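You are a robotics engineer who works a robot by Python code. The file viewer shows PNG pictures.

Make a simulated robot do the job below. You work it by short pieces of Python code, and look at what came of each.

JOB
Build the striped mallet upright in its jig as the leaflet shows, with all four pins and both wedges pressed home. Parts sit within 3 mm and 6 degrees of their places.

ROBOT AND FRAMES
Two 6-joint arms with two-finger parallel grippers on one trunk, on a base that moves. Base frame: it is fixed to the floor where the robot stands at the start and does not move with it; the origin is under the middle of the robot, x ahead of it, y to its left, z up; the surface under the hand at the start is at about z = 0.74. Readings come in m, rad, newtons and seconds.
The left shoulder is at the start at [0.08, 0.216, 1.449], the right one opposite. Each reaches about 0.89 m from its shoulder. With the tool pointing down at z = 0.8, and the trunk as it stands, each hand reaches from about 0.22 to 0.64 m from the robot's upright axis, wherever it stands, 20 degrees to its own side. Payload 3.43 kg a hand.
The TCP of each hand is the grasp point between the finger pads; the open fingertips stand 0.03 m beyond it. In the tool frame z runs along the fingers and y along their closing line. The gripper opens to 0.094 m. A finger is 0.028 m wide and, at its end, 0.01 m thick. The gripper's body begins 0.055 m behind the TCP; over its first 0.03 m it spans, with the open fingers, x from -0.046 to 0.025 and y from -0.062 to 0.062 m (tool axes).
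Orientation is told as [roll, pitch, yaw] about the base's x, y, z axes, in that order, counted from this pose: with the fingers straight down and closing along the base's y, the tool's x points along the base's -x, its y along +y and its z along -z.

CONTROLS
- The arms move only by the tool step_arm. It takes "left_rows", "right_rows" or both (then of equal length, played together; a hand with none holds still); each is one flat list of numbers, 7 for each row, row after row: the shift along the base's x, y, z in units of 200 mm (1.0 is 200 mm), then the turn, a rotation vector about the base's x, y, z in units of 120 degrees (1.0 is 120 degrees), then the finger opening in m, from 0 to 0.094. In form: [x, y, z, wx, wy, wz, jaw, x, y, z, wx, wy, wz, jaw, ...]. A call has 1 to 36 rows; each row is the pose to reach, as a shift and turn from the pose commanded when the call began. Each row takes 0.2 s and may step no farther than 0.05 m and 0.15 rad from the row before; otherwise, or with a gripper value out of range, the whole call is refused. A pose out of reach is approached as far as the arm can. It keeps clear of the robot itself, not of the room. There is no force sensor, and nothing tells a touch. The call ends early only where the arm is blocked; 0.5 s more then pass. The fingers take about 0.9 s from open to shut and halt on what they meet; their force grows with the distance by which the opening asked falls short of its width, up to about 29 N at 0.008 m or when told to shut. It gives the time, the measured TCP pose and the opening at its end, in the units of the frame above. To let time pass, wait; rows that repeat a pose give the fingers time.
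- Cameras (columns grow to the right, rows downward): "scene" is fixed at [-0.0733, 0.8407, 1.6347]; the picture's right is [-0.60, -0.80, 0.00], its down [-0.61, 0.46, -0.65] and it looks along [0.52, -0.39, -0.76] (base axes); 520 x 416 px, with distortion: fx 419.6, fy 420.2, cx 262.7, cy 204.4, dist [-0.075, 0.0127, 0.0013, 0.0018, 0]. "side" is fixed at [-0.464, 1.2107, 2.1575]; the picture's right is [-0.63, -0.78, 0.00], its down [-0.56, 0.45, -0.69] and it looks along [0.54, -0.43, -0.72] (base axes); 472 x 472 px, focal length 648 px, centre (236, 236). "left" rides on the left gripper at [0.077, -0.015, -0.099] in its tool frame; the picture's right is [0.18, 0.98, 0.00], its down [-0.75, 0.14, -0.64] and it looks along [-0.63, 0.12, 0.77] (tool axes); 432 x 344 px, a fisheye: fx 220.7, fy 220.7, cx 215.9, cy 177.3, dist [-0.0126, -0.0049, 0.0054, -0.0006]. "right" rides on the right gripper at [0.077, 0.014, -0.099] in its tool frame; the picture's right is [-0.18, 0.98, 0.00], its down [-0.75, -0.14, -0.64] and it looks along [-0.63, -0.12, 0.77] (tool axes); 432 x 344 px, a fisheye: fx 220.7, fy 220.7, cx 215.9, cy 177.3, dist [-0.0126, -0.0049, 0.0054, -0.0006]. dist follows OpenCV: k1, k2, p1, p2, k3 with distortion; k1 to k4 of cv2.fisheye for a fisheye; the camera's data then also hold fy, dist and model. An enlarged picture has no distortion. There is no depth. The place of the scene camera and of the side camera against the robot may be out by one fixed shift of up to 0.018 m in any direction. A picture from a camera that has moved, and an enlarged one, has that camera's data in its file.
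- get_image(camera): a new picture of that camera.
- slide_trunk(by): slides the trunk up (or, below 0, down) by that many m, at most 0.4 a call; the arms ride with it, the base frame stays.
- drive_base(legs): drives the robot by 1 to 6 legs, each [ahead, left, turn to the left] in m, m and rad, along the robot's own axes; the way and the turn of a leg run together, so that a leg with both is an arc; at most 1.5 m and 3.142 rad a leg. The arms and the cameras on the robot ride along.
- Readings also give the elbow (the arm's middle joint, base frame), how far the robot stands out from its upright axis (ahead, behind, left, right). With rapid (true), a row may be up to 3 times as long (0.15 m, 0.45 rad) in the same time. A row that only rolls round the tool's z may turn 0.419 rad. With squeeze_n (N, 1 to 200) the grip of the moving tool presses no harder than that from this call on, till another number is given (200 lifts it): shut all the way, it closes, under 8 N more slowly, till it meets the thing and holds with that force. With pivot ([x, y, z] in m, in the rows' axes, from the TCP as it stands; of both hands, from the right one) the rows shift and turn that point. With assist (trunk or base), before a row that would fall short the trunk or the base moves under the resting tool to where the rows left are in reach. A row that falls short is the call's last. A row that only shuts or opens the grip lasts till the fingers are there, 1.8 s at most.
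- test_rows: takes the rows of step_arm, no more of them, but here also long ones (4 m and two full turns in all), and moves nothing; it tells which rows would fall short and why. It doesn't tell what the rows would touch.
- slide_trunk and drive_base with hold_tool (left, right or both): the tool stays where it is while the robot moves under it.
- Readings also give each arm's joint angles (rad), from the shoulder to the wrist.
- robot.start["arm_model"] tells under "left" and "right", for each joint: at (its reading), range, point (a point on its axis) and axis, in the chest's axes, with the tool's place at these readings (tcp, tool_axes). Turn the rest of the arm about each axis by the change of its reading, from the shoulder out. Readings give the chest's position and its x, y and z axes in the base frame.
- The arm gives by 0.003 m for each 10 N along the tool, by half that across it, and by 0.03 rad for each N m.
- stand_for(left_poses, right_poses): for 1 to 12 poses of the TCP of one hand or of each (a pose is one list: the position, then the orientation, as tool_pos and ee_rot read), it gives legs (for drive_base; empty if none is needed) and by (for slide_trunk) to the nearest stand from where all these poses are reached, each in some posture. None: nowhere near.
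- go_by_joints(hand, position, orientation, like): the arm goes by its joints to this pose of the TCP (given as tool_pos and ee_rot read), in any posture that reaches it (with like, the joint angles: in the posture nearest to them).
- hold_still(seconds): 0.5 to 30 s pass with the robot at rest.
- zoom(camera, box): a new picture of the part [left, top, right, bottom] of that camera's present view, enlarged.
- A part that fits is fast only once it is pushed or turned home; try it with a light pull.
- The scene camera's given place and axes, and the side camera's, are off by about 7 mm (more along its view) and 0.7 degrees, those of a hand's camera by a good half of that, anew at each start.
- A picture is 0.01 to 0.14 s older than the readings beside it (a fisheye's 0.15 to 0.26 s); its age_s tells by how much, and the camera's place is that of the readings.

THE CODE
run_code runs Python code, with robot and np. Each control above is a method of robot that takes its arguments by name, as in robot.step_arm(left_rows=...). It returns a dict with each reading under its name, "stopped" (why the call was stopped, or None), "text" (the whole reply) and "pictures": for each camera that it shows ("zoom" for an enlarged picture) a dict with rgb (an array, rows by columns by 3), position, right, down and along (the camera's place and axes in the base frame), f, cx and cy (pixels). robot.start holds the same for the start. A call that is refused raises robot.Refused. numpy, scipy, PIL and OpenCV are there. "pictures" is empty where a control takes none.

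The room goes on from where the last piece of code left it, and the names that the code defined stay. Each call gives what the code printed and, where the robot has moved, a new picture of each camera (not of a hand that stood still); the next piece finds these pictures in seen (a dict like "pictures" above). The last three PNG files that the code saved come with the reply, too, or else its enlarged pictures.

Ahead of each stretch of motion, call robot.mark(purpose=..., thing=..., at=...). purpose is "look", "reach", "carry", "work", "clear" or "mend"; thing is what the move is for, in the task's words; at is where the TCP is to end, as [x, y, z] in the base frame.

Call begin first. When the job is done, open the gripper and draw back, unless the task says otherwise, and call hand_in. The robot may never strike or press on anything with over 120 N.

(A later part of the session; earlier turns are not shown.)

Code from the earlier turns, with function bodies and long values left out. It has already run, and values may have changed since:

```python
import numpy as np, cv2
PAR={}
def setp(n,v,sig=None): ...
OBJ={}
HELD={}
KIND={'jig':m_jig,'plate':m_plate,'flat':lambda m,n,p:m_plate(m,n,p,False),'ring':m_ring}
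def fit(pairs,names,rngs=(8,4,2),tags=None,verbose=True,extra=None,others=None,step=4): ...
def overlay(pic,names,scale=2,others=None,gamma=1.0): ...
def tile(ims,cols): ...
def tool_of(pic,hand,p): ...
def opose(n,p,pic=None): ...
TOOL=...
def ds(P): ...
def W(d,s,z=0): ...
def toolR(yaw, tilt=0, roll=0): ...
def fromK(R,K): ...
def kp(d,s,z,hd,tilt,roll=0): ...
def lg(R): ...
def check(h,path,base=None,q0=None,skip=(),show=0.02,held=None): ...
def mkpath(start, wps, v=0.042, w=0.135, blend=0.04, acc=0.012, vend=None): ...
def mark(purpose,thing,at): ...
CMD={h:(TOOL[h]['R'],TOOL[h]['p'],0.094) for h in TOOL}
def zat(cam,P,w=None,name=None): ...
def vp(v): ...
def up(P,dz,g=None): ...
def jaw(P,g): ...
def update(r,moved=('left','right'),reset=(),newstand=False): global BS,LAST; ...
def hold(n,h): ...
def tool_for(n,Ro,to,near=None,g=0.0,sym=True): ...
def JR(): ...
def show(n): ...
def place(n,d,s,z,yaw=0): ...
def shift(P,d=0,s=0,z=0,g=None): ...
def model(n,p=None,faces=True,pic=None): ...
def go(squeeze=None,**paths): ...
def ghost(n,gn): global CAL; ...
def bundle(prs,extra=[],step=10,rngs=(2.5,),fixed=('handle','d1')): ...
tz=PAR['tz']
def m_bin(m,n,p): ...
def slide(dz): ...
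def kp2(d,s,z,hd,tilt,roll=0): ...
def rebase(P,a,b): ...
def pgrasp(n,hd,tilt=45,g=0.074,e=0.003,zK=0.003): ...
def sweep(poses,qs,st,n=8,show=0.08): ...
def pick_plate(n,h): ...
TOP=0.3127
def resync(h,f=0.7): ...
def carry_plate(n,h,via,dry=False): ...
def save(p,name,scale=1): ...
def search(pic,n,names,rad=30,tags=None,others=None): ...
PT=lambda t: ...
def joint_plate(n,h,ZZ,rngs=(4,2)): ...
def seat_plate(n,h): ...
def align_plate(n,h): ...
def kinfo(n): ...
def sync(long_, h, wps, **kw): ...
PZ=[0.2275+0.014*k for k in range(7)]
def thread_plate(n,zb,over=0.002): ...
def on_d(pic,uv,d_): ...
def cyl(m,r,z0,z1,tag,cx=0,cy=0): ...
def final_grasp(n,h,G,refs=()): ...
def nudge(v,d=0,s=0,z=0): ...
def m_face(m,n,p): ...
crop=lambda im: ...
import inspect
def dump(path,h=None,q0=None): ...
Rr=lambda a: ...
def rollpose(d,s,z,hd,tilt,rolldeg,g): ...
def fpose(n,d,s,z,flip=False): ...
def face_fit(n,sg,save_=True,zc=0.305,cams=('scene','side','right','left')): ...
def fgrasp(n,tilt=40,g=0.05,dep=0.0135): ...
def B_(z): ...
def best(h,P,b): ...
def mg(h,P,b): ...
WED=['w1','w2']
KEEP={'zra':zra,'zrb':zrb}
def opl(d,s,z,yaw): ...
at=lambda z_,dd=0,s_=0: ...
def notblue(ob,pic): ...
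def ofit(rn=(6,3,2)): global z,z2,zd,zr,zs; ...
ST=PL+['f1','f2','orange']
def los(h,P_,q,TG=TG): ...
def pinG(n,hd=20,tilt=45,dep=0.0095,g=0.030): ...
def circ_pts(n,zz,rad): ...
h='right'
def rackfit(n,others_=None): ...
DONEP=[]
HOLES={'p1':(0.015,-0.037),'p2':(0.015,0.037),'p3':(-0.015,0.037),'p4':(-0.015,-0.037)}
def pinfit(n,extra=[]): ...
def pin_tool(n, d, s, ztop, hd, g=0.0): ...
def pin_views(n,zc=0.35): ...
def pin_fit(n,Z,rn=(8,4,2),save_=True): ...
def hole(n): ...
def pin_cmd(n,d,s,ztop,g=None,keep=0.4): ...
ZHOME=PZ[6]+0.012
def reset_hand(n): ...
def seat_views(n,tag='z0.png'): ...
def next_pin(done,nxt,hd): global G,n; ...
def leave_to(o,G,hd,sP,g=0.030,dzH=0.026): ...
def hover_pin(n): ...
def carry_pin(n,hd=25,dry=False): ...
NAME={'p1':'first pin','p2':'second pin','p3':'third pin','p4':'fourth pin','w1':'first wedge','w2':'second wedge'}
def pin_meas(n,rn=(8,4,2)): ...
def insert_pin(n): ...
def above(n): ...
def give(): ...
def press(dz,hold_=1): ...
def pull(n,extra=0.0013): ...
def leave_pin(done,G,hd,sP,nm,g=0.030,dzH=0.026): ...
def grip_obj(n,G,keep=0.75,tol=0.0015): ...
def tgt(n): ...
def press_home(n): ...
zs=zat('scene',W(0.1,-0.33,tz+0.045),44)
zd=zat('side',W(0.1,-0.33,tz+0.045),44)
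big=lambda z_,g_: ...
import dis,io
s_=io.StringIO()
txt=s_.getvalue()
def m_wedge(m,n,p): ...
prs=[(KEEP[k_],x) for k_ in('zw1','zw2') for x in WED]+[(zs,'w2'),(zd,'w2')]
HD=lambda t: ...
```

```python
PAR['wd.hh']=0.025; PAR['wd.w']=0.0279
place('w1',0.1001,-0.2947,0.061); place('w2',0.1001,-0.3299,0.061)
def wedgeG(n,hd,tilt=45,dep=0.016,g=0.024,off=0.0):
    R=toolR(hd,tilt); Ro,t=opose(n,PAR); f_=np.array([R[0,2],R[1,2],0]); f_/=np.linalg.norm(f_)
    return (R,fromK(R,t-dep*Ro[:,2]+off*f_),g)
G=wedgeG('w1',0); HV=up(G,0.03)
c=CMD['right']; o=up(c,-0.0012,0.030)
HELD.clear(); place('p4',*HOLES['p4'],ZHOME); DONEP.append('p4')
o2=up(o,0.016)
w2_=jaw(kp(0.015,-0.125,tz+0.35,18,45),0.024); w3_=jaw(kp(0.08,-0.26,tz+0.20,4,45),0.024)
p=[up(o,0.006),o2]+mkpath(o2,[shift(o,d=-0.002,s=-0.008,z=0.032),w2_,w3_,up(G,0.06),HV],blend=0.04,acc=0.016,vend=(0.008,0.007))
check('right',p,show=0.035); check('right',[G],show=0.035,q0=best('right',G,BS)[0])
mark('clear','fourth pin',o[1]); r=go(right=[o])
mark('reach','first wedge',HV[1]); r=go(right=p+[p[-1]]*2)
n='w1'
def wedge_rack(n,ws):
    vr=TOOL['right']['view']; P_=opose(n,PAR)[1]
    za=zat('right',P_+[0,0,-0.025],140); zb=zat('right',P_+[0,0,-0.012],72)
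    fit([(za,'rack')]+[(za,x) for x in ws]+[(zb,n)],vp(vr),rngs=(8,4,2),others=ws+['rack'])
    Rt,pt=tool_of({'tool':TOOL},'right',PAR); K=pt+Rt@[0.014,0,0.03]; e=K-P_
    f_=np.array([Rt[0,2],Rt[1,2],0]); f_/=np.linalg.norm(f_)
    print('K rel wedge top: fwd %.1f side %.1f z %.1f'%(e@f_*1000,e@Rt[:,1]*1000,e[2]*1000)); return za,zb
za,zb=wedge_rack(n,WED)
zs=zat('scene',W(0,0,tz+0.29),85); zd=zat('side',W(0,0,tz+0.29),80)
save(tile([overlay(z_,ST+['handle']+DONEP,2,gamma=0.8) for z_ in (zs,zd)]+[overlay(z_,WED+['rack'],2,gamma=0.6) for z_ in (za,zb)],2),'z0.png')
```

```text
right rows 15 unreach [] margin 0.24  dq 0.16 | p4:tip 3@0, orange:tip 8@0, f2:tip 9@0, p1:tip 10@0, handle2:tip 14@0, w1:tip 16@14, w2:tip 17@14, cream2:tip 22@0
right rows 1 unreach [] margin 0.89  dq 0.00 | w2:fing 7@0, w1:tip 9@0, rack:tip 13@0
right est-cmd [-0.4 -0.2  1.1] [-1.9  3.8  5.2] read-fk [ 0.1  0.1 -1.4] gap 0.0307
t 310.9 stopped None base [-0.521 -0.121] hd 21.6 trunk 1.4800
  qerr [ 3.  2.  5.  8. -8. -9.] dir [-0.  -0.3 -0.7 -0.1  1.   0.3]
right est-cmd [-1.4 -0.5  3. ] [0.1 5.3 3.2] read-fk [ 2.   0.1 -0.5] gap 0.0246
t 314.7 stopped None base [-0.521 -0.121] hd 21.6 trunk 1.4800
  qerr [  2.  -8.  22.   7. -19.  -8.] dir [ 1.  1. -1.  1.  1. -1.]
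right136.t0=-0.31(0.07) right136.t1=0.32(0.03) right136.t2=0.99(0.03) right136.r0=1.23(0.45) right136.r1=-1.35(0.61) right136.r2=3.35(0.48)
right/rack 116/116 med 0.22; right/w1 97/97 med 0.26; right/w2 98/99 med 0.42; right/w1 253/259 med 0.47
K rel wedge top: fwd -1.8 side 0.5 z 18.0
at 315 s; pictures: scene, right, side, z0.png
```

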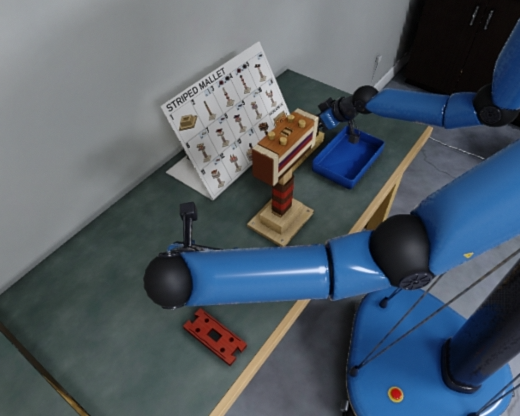

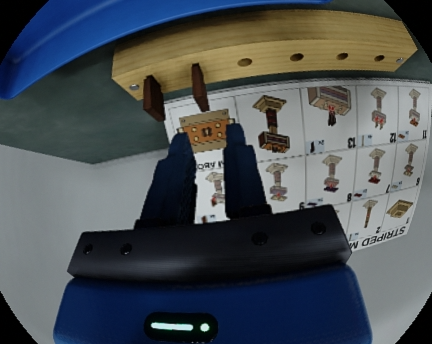

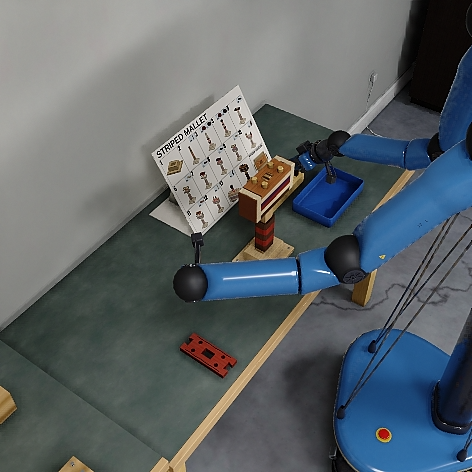

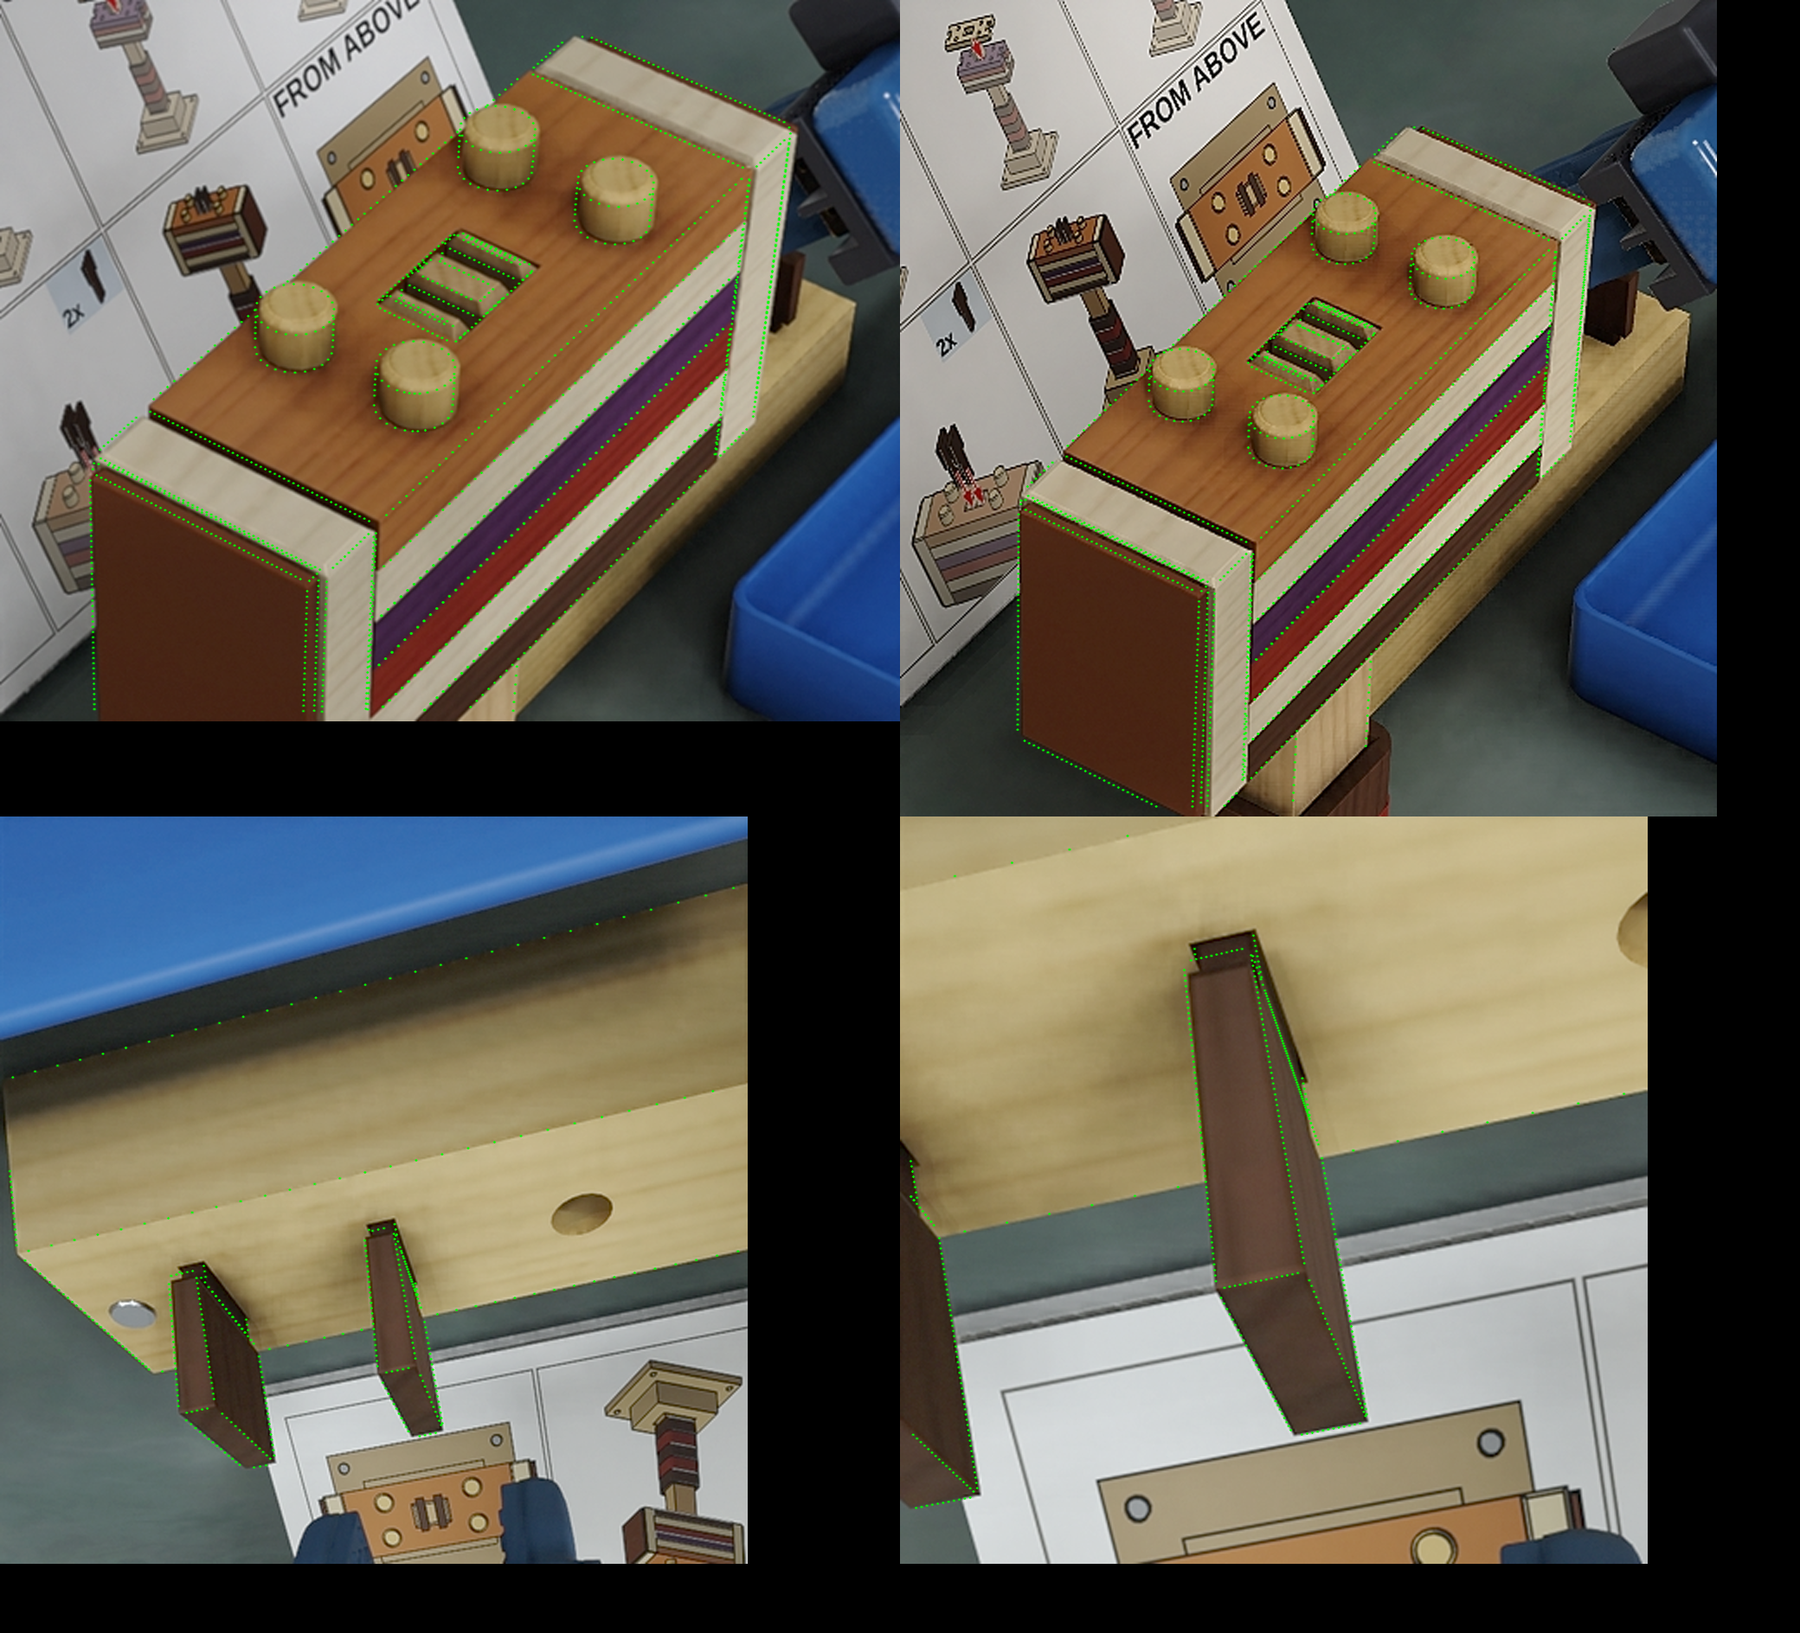

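```python
PAR['wd.hh']=0.024; PAR['wd.t0']=0.005
G=wedgeG(n,0)
mark('reach',NAME[n],G[1])
r=grip_obj(n,G,keep=0.65,tol=0.002)
za,zb=wedge_rack(n,WED)
save(tile([overlay(z_,WED+['rack'],2,gamma=0.6) for z_ in (za,zb)],2),'z0.png')
```

```text
right est-cmd [-0.8  0.5  2. ] [-1.   4.7  4.6] read-fk [ 0.5 -0.2  0.4] gap 0.0246
t 315.9 stopped None base [-0.521 -0.121] hd 21.6 trunk 1.4800
  qerr [ -1.  -4.  14.   5. -15.  -7.] dir [ 0.1  1.  -1.   1.   1.  -1. ]
grasp err [-0.3  0.3 -0.1]
right est-cmd [ 0.1 -0.2  1.8] [-0.4  3.6  3.7] read-fk [ 0.7 -1.  -2.9] gap 0.0053
t 316.9 stopped None base [-0.521 -0.121] hd 21.6 trunk 1.4800
  qerr [  1.  -4.  16.   8. -15. -10.] dir [-0. -0.  0.  0. -0. -0.]
right138.t0=-2.21(0.08) right138.t1=-0.46(0.02) right138.t2=0.59(0.03) right138.r0=0.91(0.52) right138.r1=1.05(0.76) right138.r2=1.70(0.68)
right/rack 58/80 med 0.30; right/w1 62/62 med 0.50; right/w2 92/92 med 0.35; right/w1 150/152 med 0.67
K rel wedge top: fwd -1.3 side -0.1 z -16.3
at 317 s; pictures: scene, right, side, z0.png
```

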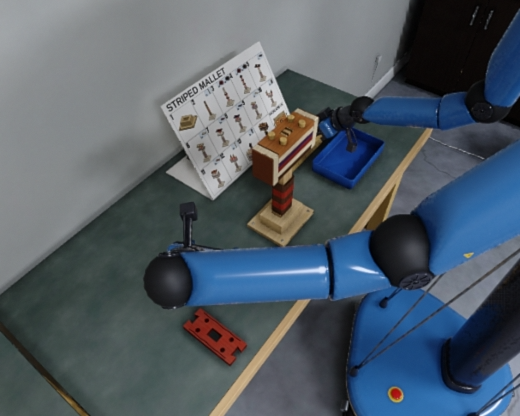

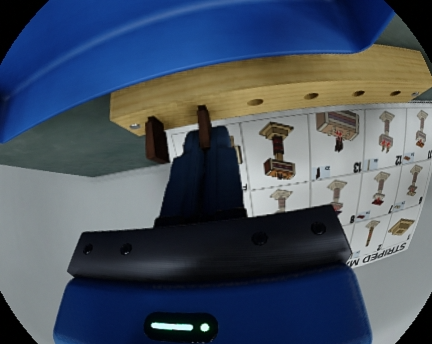

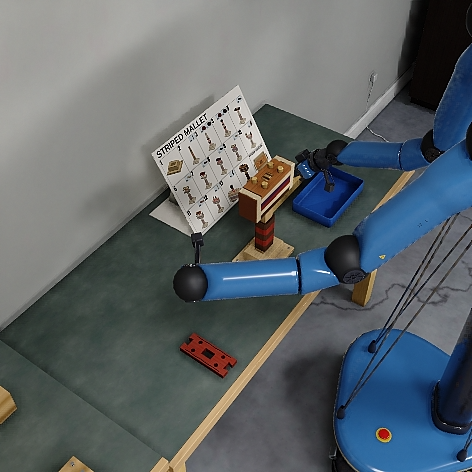

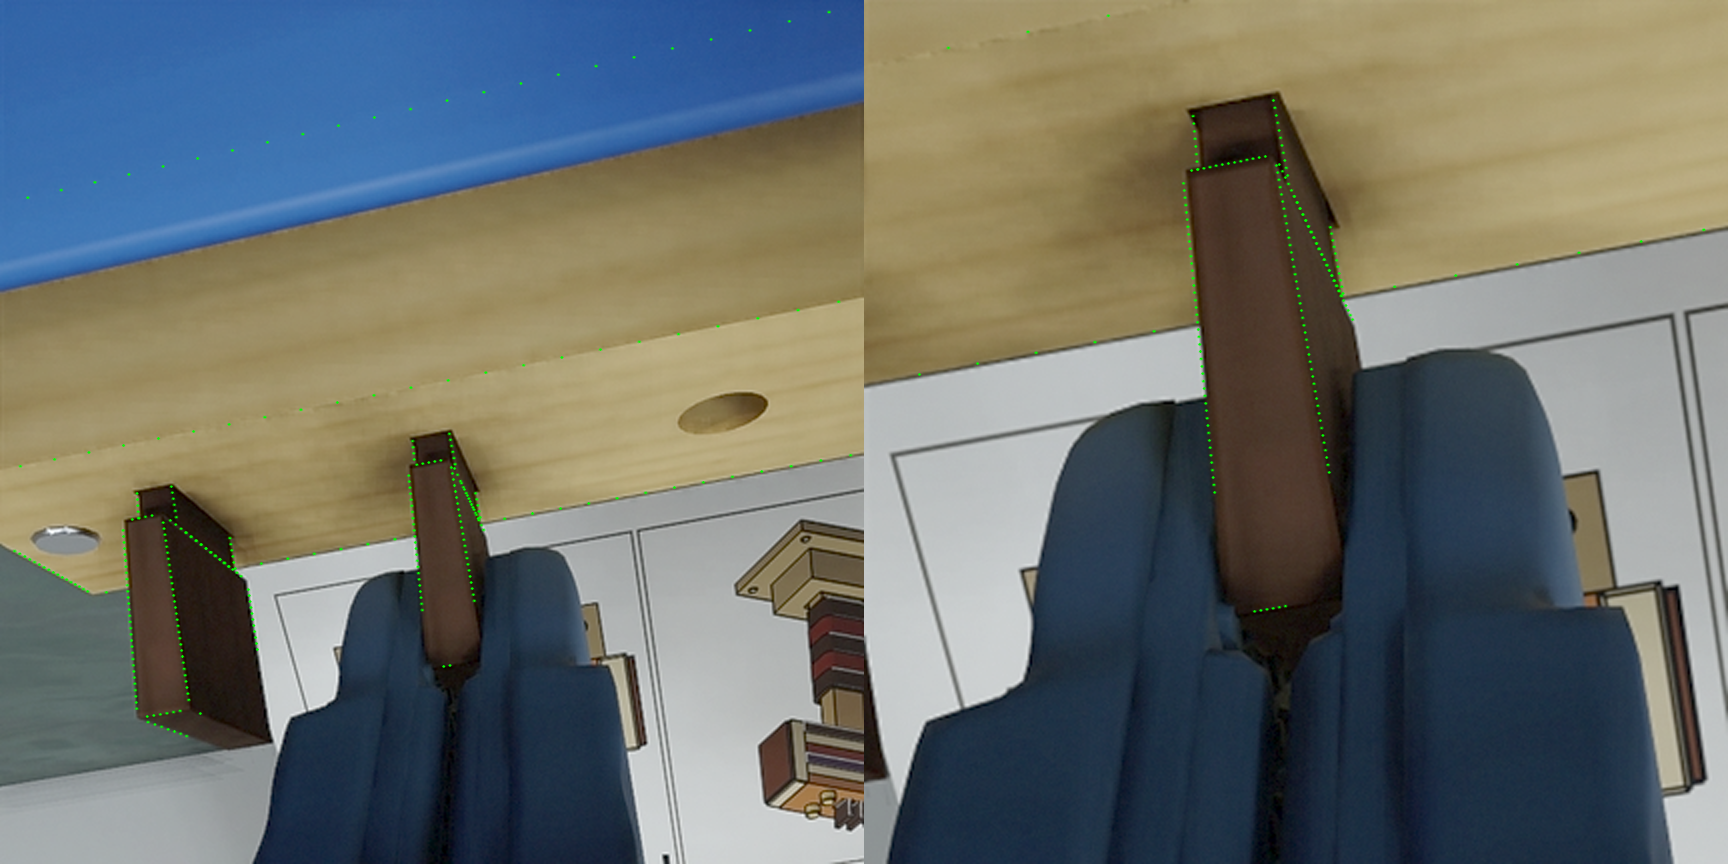

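```python
print({k:round(v,5) for k,v in PAR.items() if k.startswith(('wd','w1','w2','jig','handle','mal','kerf','rack'))})
print(list(HELD.keys()), n, h)
print(ST, DONEP, WED)
for k in ['handle','w1','w2','rack']+ST+DONEP:
    try:
        R_,t_=opose(k,PAR); print(k, np.round(ds(t_),4) , np.round(t_[2]-tz,4), np.round(lg(JR().T@R_),3))
    except Exception as e: print(k,e)
print(CMD['right'], TOOL['right'])
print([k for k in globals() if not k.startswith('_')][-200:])
```

```text
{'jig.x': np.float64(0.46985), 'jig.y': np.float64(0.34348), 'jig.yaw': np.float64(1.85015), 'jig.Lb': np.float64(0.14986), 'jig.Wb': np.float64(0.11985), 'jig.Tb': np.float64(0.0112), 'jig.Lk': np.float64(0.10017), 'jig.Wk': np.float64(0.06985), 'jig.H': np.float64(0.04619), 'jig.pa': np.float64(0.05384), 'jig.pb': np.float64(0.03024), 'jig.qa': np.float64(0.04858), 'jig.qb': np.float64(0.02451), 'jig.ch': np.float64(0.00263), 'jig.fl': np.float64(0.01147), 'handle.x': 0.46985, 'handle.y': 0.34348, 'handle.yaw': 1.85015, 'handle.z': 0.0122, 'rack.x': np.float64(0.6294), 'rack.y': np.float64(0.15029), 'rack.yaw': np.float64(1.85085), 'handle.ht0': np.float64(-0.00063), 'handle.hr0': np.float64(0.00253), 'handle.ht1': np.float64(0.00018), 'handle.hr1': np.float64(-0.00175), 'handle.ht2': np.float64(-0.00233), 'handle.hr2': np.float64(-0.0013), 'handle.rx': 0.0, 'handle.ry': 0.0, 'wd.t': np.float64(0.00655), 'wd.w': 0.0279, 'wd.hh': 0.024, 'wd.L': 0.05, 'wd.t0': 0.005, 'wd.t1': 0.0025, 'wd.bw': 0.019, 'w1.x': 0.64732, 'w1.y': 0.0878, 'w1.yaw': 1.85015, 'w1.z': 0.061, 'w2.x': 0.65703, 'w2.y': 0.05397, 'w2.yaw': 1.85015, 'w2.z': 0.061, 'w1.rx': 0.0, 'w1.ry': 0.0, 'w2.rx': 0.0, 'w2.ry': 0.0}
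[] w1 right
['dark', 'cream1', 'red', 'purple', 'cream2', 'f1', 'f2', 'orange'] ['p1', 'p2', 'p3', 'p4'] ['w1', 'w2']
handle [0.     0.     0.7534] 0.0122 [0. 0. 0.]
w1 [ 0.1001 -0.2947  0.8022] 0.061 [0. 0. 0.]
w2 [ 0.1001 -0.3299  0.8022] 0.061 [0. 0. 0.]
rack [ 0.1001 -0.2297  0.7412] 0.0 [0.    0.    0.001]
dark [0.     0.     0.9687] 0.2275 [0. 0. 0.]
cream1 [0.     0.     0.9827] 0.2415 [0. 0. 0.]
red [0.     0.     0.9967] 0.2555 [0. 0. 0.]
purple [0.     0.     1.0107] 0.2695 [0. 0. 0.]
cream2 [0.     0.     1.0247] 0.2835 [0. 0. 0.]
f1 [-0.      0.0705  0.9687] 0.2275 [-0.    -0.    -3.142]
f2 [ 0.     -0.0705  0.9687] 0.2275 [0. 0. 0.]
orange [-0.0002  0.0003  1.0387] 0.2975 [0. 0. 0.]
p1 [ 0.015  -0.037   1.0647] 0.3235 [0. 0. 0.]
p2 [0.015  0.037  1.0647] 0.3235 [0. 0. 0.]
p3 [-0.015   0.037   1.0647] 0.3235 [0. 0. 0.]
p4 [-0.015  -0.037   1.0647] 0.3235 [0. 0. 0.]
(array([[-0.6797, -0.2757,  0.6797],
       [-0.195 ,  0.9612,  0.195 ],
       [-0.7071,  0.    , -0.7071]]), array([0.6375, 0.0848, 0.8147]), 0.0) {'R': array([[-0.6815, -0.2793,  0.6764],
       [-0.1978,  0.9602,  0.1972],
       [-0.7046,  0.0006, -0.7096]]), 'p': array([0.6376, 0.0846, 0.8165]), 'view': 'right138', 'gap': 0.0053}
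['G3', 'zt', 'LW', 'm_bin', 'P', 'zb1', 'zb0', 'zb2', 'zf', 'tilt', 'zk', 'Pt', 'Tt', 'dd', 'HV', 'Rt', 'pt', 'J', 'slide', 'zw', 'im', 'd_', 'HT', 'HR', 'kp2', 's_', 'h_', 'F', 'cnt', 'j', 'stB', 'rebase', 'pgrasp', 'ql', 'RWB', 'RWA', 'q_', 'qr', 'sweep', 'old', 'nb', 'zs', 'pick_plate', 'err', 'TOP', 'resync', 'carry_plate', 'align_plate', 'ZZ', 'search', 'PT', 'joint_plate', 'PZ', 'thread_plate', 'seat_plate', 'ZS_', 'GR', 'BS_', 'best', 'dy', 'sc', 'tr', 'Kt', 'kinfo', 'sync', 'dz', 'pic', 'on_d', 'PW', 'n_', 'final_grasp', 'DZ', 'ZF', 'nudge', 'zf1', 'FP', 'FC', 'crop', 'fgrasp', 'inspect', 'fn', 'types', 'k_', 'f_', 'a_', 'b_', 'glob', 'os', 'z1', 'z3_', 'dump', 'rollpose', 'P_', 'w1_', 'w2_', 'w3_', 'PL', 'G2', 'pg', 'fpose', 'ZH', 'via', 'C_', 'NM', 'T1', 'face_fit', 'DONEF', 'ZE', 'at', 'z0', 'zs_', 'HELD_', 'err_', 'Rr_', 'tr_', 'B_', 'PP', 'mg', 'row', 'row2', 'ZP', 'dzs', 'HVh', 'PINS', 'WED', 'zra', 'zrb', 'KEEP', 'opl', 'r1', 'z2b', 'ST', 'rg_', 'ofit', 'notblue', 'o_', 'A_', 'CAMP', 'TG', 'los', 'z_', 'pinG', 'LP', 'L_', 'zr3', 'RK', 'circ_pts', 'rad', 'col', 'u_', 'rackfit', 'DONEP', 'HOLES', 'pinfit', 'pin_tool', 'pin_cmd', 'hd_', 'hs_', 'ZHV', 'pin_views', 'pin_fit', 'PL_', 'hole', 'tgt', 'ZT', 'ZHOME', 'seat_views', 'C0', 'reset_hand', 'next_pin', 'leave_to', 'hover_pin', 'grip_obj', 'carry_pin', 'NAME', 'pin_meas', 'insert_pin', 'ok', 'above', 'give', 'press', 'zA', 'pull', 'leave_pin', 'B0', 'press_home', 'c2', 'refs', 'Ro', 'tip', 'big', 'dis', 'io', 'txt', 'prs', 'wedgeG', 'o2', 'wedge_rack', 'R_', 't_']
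at 317 s; pictures: none, as the robot has not moved
```

```python
P_=opose('w1',PAR)[1]
za=zat('right',P_+[0,0,-0.015],130); zb=zat('scene',P_+[0,0,-0.015],70); zc=zat('side',P_+[0,0,-0.015],70); zd=zat('scene',W(0,0,tz+TOP),60)
save(tile([overlay(za,['w1','w2','rack'],2,gamma=0.7),overlay(zb,['w1','w2','rack'],2,gamma=0.7),big(zc,0.7),overlay(zd,ST+['handle']+DONEP,2,gamma=0.8)],2),'z0.png')
print({k:round(float(v),5) for k,v in PAR.items() if k.startswith(('h.','hd.','hn.','rk','ten','pl.'))})
print(sorted(set(k.split('.')[0] for k in PAR)))
```

```text
{'pl.L': 0.13987, 'pl.W': 0.05796, 'pl.T': 0.0139, 'pl.na': 0.01707, 'pl.nb': 0.02494, 'pl.nd': 0.01244, 'pl.ha': 0.03062, 'pl.hb': 0.02048, 'pl.r': 0.00532, 'pl.px': 0.03699, 'pl.py': 0.015, 'hd.bw': 0.048, 'hd.t': 0.0238, 'hd.bl': 0.041, 'hd.sw': 0.036, 'hd.sl': 0.2155, 'hd.tw': 0.03, 'hd.tt': 0.0198, 'hd.kl': 0.2665, 'hd.kx': 0.0075, 'hd.k0': 0.00249, 'hd.k1': 0.00476, 'hd.L': 0.3005, 'rk.L': 0.25007, 'rk.W': 0.04417, 'rk.H': 0.03184, 'hd.c': 0.0018, 'hd.ct': 0.002}
['binr', 'bn', 'crack', 'cream1', 'cream1t', 'cream2', 'cream2t', 'd1', 'd2', 'd2t', 'd3', 'd3t', 'dark', 'darkt', 'f1', 'f1t', 'f2', 'f2t', 'fc', 'handle', 'hd', 'hl', 'jig', 'left', 'left0', 'left1', 'left10', 'left11', 'left12', 'left13', 'left14', 'left15', 'left16', 'left17', 'left18', 'left19', 'left2', 'left20', 'left21', 'left22', 'left23', 'left29', 'left3', 'left30', 'left31', 'left32', 'left33', 'left34', 'left35', 'left36', 'left38', 'left4', 'left42', 'left43', 'left44', 'left45', 'left46', 'left47', 'left48', 'left49', 'left5', 'left50', 'left51', 'left52', 'left53', 'left58', 'left6', 'left60', 'left65', 'left67', 'left7', 'left71', 'left72', 'left73', 'left74', 'left75', 'left76', 'left77', 'left78', 'left79', 'left8', 'left80', 'left81',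 'left82', 'left83', 'left84', 'left85', 'left86', 'left87', 'left88', 'left89', 'left9', 'left90', 'left91', 'left92', 'left93', 'orange', 'oranget', 'p1', 'p2', 'p3', 'p4', 'pl', 'pn', 'purple', 'purplet', 'r1', 'r1t', 'r2', 'r2t', 'rack', 'red', 'redt', 'rg', 'right', 'right0', 'right1', 'right100', 'right101', 'right102', 'right103', 'right104', 'right105', 'right106', 'right107', 'right108', 'right109', 'right110', 'right111', 'right112', 'right113', 'right114', 'right115', 'right116', 'right117', 'right118', 'right119', 'right120', 'right121', 'right122', 'right123', 'right124', 'right125', 'right126', 'right127', 'right128', 'right129', 'right130', 'right131', 'right132', 'right133', 'right134', 'right135', 'right136', 'right137', 'right138', 'right2', 'right23', 'right24', 'right25', 'right26', 'right27', 'right28', 'right29', 'right3', 'right31', 'right35', 'right36', 'right37', 'right38', 'right39', 'right4', 'right40', 'right41', 'right42', 'right43', 'right46', 'right47', 'right49', 'right5', 'right53', 'right54', 'right55', 'right56', 'right57', 'right58', 'right59', 'right6', 'right60', 'right61', 'right62', 'right63', 'right64', 'right65', 'right66', 'right67', 'right68', 'right69', 'right70', 'right71', 'right85', 'right87', 'right93', 'right94', 'right95', 'right96', 'right97', 'right98', 'right99', 'rk', 'scene', 'side', 'tz', 'w1', 'w2', 'wd']
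at 317 s; pictures: z0.png
```

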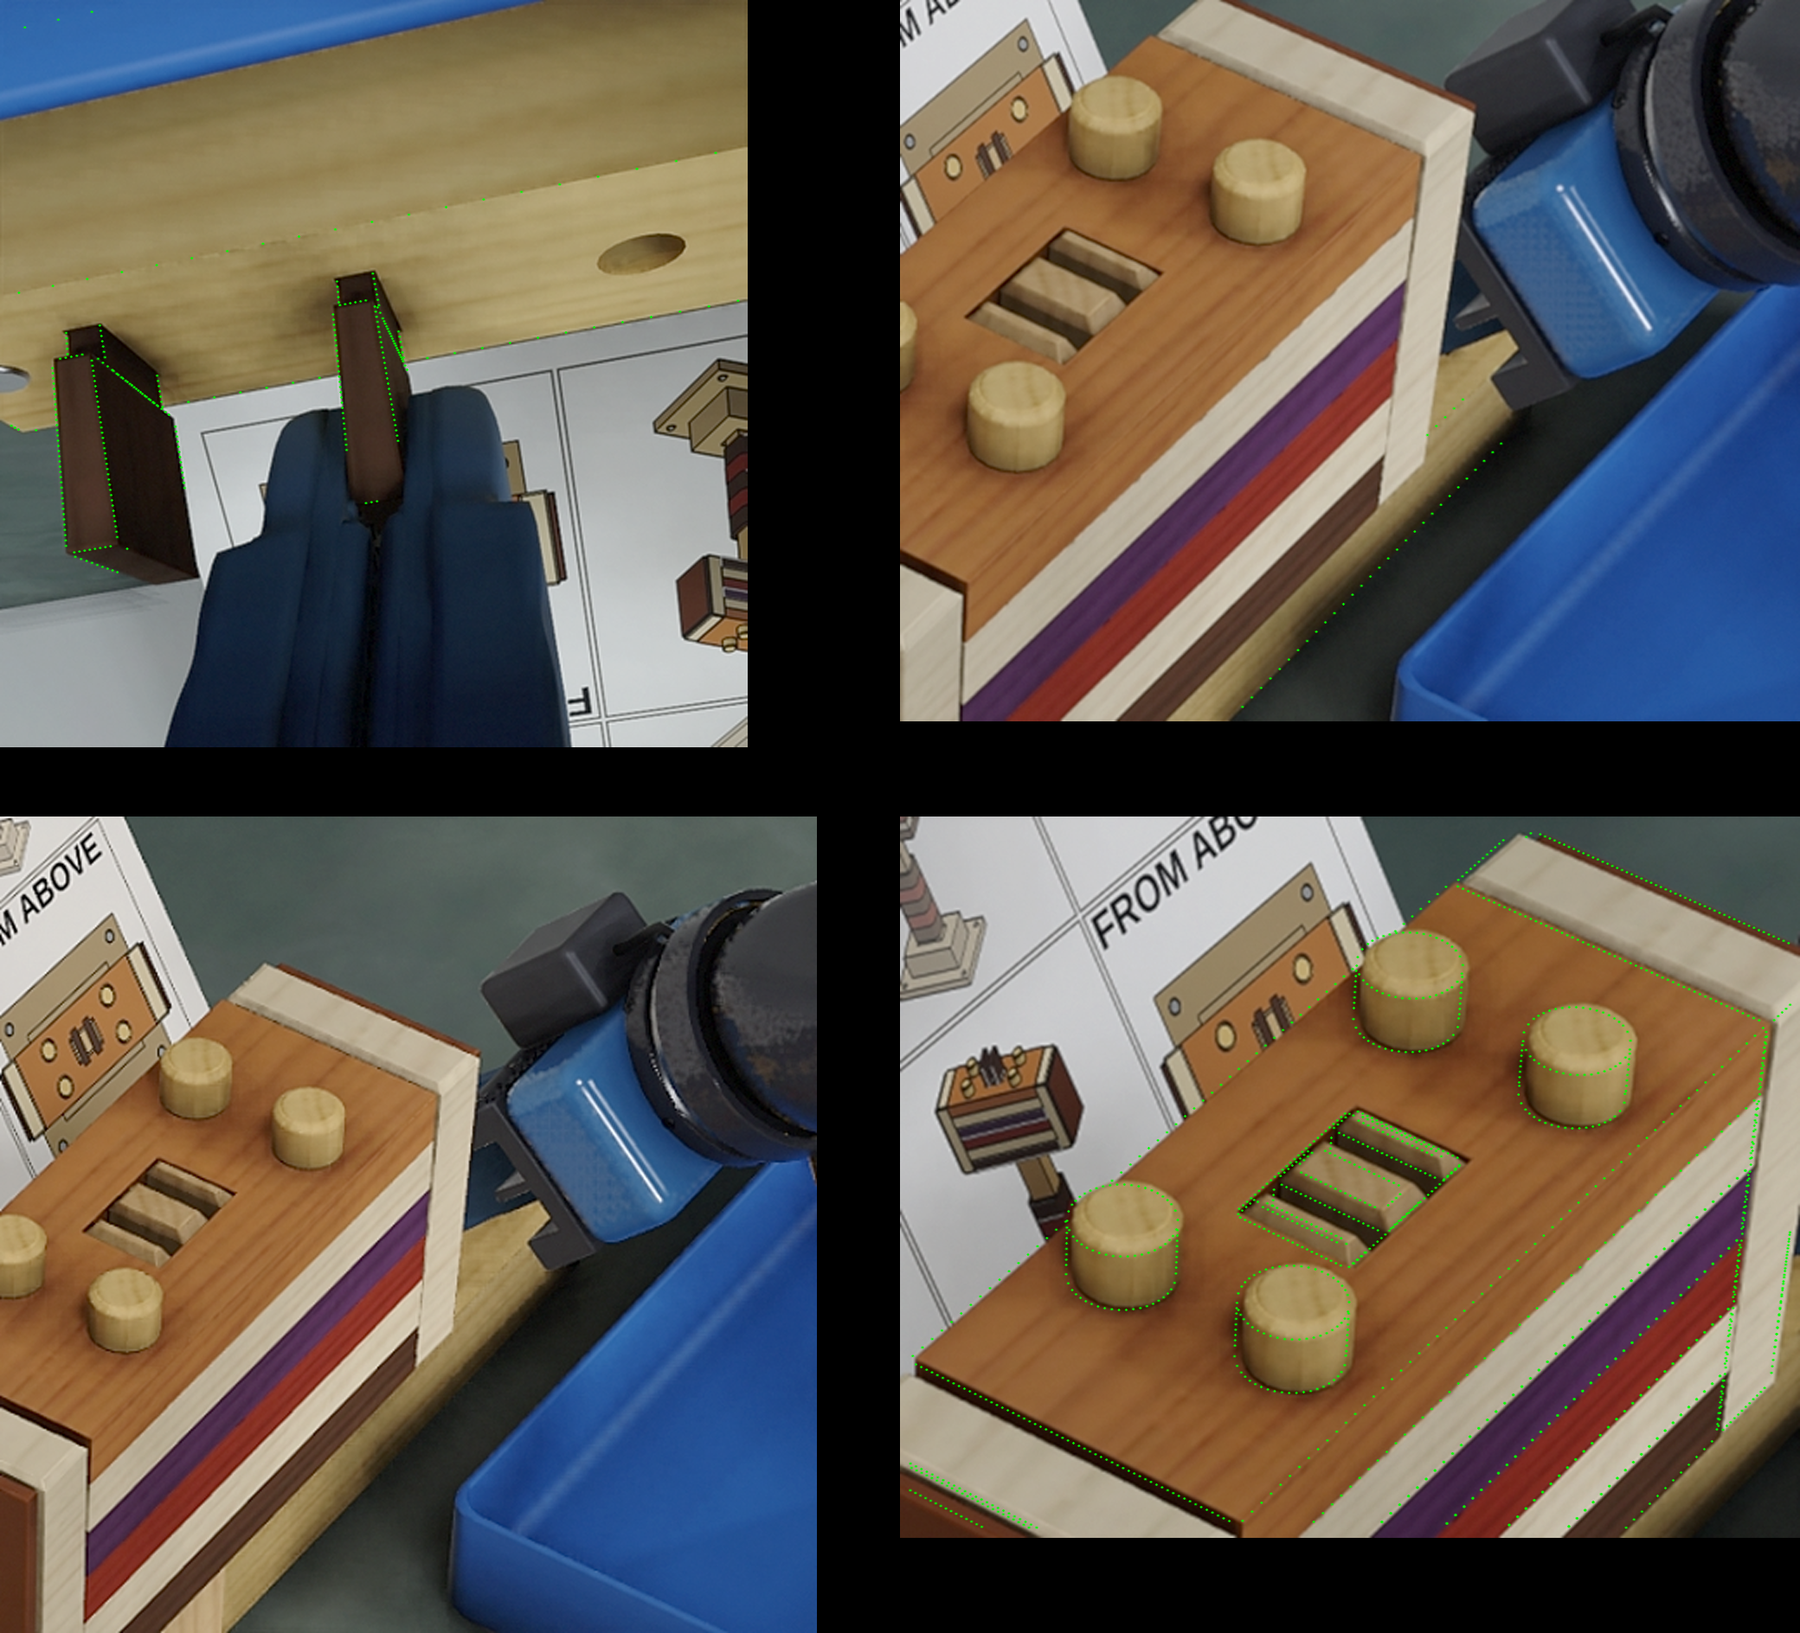

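```python
n='w1'; h='right'
hold(n,h)
PAR['wd.L']=0.058
c=CMD[h]; R0w=c[0]
def wt(n,d,s,ztop,near=None):
    return tool_for(n,JR(),W(d,s,tz+ztop),near=CMD['right'][0] if near is None else near)
KERF={'w1':(0.0,-0.0075),'w2':(0.0,0.0075)}
ZW=TOP+0.061+0.005
HOV=wt(n,*KERF[n],ZW); c2=up(c,0.034)
via=[up(c,0.055),wt(n,0.085,-0.20,0.25),wt(n,0.04,-0.135,0.405),wt(n,0.002,-0.020,0.410),up(HOV,0.010)]
p=[up(c,0.004),up(c,0.016),c2]+mkpath(c2,via+[HOV],blend=0.03,acc=0.02,vend=(0.004,0.005)); check(h,p,show=0.03)
dump(p,h)
print(mg(h,wt(n,*KERF[n],PZ[6]+0.024-0.01),B_(1.48)))
```

```text
right rows 18 unreach [] margin 0.26  dq 0.13 | rack:held -15@1, table:held 5@0, handle2:held 9@17, orange:held 9@17, rack:tip 15@0, w2:fing 18@0, p4:held 18@17, p1:held 18@17, cream2:held 23@17, w2:held 28@0
0 [ 0.09  -0.295  0.819] hd -0 tilt 45 xz -0.71 0.0 [ 0.38 -0.01  0.    1.2   0.02 -0.4  -0.02] 0.9
1 [ 0.09  -0.295  0.831] hd -0 tilt 45 xz -0.71 0.0 [ 0.38 -0.03  0.    1.26  0.01 -0.44 -0.02] 0.96
2 [ 0.09  -0.295  0.849] hd -0 tilt 45 xz -0.71 0.0 [ 0.38 -0.05  0.    1.35  0.01 -0.51 -0.02] 1.05
3 [ 0.09  -0.294  0.863] hd 0 tilt 45 xz -0.71 0.0 [ 0.38 -0.07  0.    1.41  0.01 -0.56 -0.01] 1.08
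4 [ 0.087 -0.279  0.893] hd 0 tilt 45 xz -0.71 0.0 [ 0.33 -0.1   0.    1.54 -0.05 -0.66  0.07] 1.02
5 [ 0.083 -0.256  0.925] hd 0 tilt 45 xz -0.71 0.0 [ 0.26 -0.12  0.    1.67 -0.11 -0.77  0.16] 0.9
6 [ 0.079 -0.234  0.957] hd 0 tilt 45 xz -0.71 0.0 [ 0.19 -0.13  0.    1.78 -0.17 -0.88  0.24] 0.79
7 [ 0.075 -0.212  0.99 ] hd 0 tilt 45 xz -0.70 0.0 [ 0.12 -0.13  0.    1.88 -0.21 -0.99  0.3 ] 0.69
8 [ 0.068 -0.193  1.023] hd 0 tilt 45 xz -0.70 0.0 [ 0.05 -0.12  0.    1.98 -0.25 -1.11  0.34] 0.59
9 [ 0.057 -0.178  1.059] hd 0 tilt 45 xz -0.70 0.0 [-0.01 -0.11  0.    2.08 -0.28 -1.23  0.37] 0.49
10 [ 0.047 -0.164  1.094] hd 0 tilt 45 xz -0.70 0.0 [-0.06 -0.09  0.    2.17 -0.31 -1.36  0.39] 0.39
11 [ 0.037 -0.149  1.129] hd 0 tilt 45 xz -0.70 0.0 [-0.12 -0.05  0.    2.25 -0.34 -1.49  0.4 ] 0.31
12 [ 0.026 -0.129  1.16 ] hd 0 tilt 45 xz -0.70 0.0 [-0.2   0.    0.    2.31 -0.39 -1.61  0.41] 0.26
13 [ 0.013 -0.092  1.163] hd 0 tilt 45 xz -0.70 0.0 [-0.32  0.04  0.    2.28 -0.47 -1.66  0.49] 0.29
14 [ 0.001 -0.055  1.165] hd 0 tilt 45 xz -0.70 0.0 [-0.44  0.08  0.    2.23 -0.54 -1.69  0.57] 0.31
15 [-0.01  -0.019  1.161] hd 0 tilt 45 xz -0.70 0.0 [-0.53  0.13  0.    2.16 -0.59 -1.71  0.64] 0.3
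16 [-0.012 -0.008  1.14 ] hd 0 tilt 45 xz -0.70 0.0 [-0.55  0.11  0.    2.1  -0.6  -1.66  0.7 ] 0.35
17 [-0.012 -0.008  1.135] hd 0 tilt 45 xz -0.70 0.0 [-0.55  0.11  0.    2.09 -0.6  -1.64  0.71] 0.36
0.5
at 317 s; pictures: none, as the robot has not moved
```

```python
mark('carry',NAME[n],wt(n,*KERF[n],PZ[6]+0.024)[1])
r=go(right=p+[p[-1]]*2); show(n)
def wviews(n,zc=0.345):
    d_,s_=KERF[n]
    return dict(scene=zat('scene',W(d_,s_,tz+zc),70),side=zat('side',W(d_,s_,tz+zc),70),hand=zat('right',W(d_,s_,tz+zc),170),
           scene2=zat('scene',W(0,0,tz+TOP+0.006),36),side2=zat('side',W(0,0,tz+TOP+0.006),36),hand2=zat('right',W(d_,s_,tz+TOP+0.006),72))
Z=wviews(n); NM=ST+['handle']+DONEP+[n]
save(tile([overlay(Z[k_],NM,2,gamma=0.8) for k_ in ('scene','hand','side','hand2')],2),'z0.png')
```

```text
right est-cmd [-1.4 -0.2  0.5] [ 0.7 -2.   6.7] read-fk [ 0.1 -0.2 -0.2] gap 0.0053
t 321.2 stopped None base [-0.521 -0.121] hd 21.6 trunk 1.4800
  qerr [-3. -4.  6.  1.  3. -3.] dir [-1.  -1.  -1.  -0.8  1.   1. ]
w1 d,s,z(mm over table) [ -1.4   -7.19 379.21] rot about u,-v,z (deg) [-0.12 -0.01  0.38]
at 321 s; pictures: scene, right, side, z0.png
```

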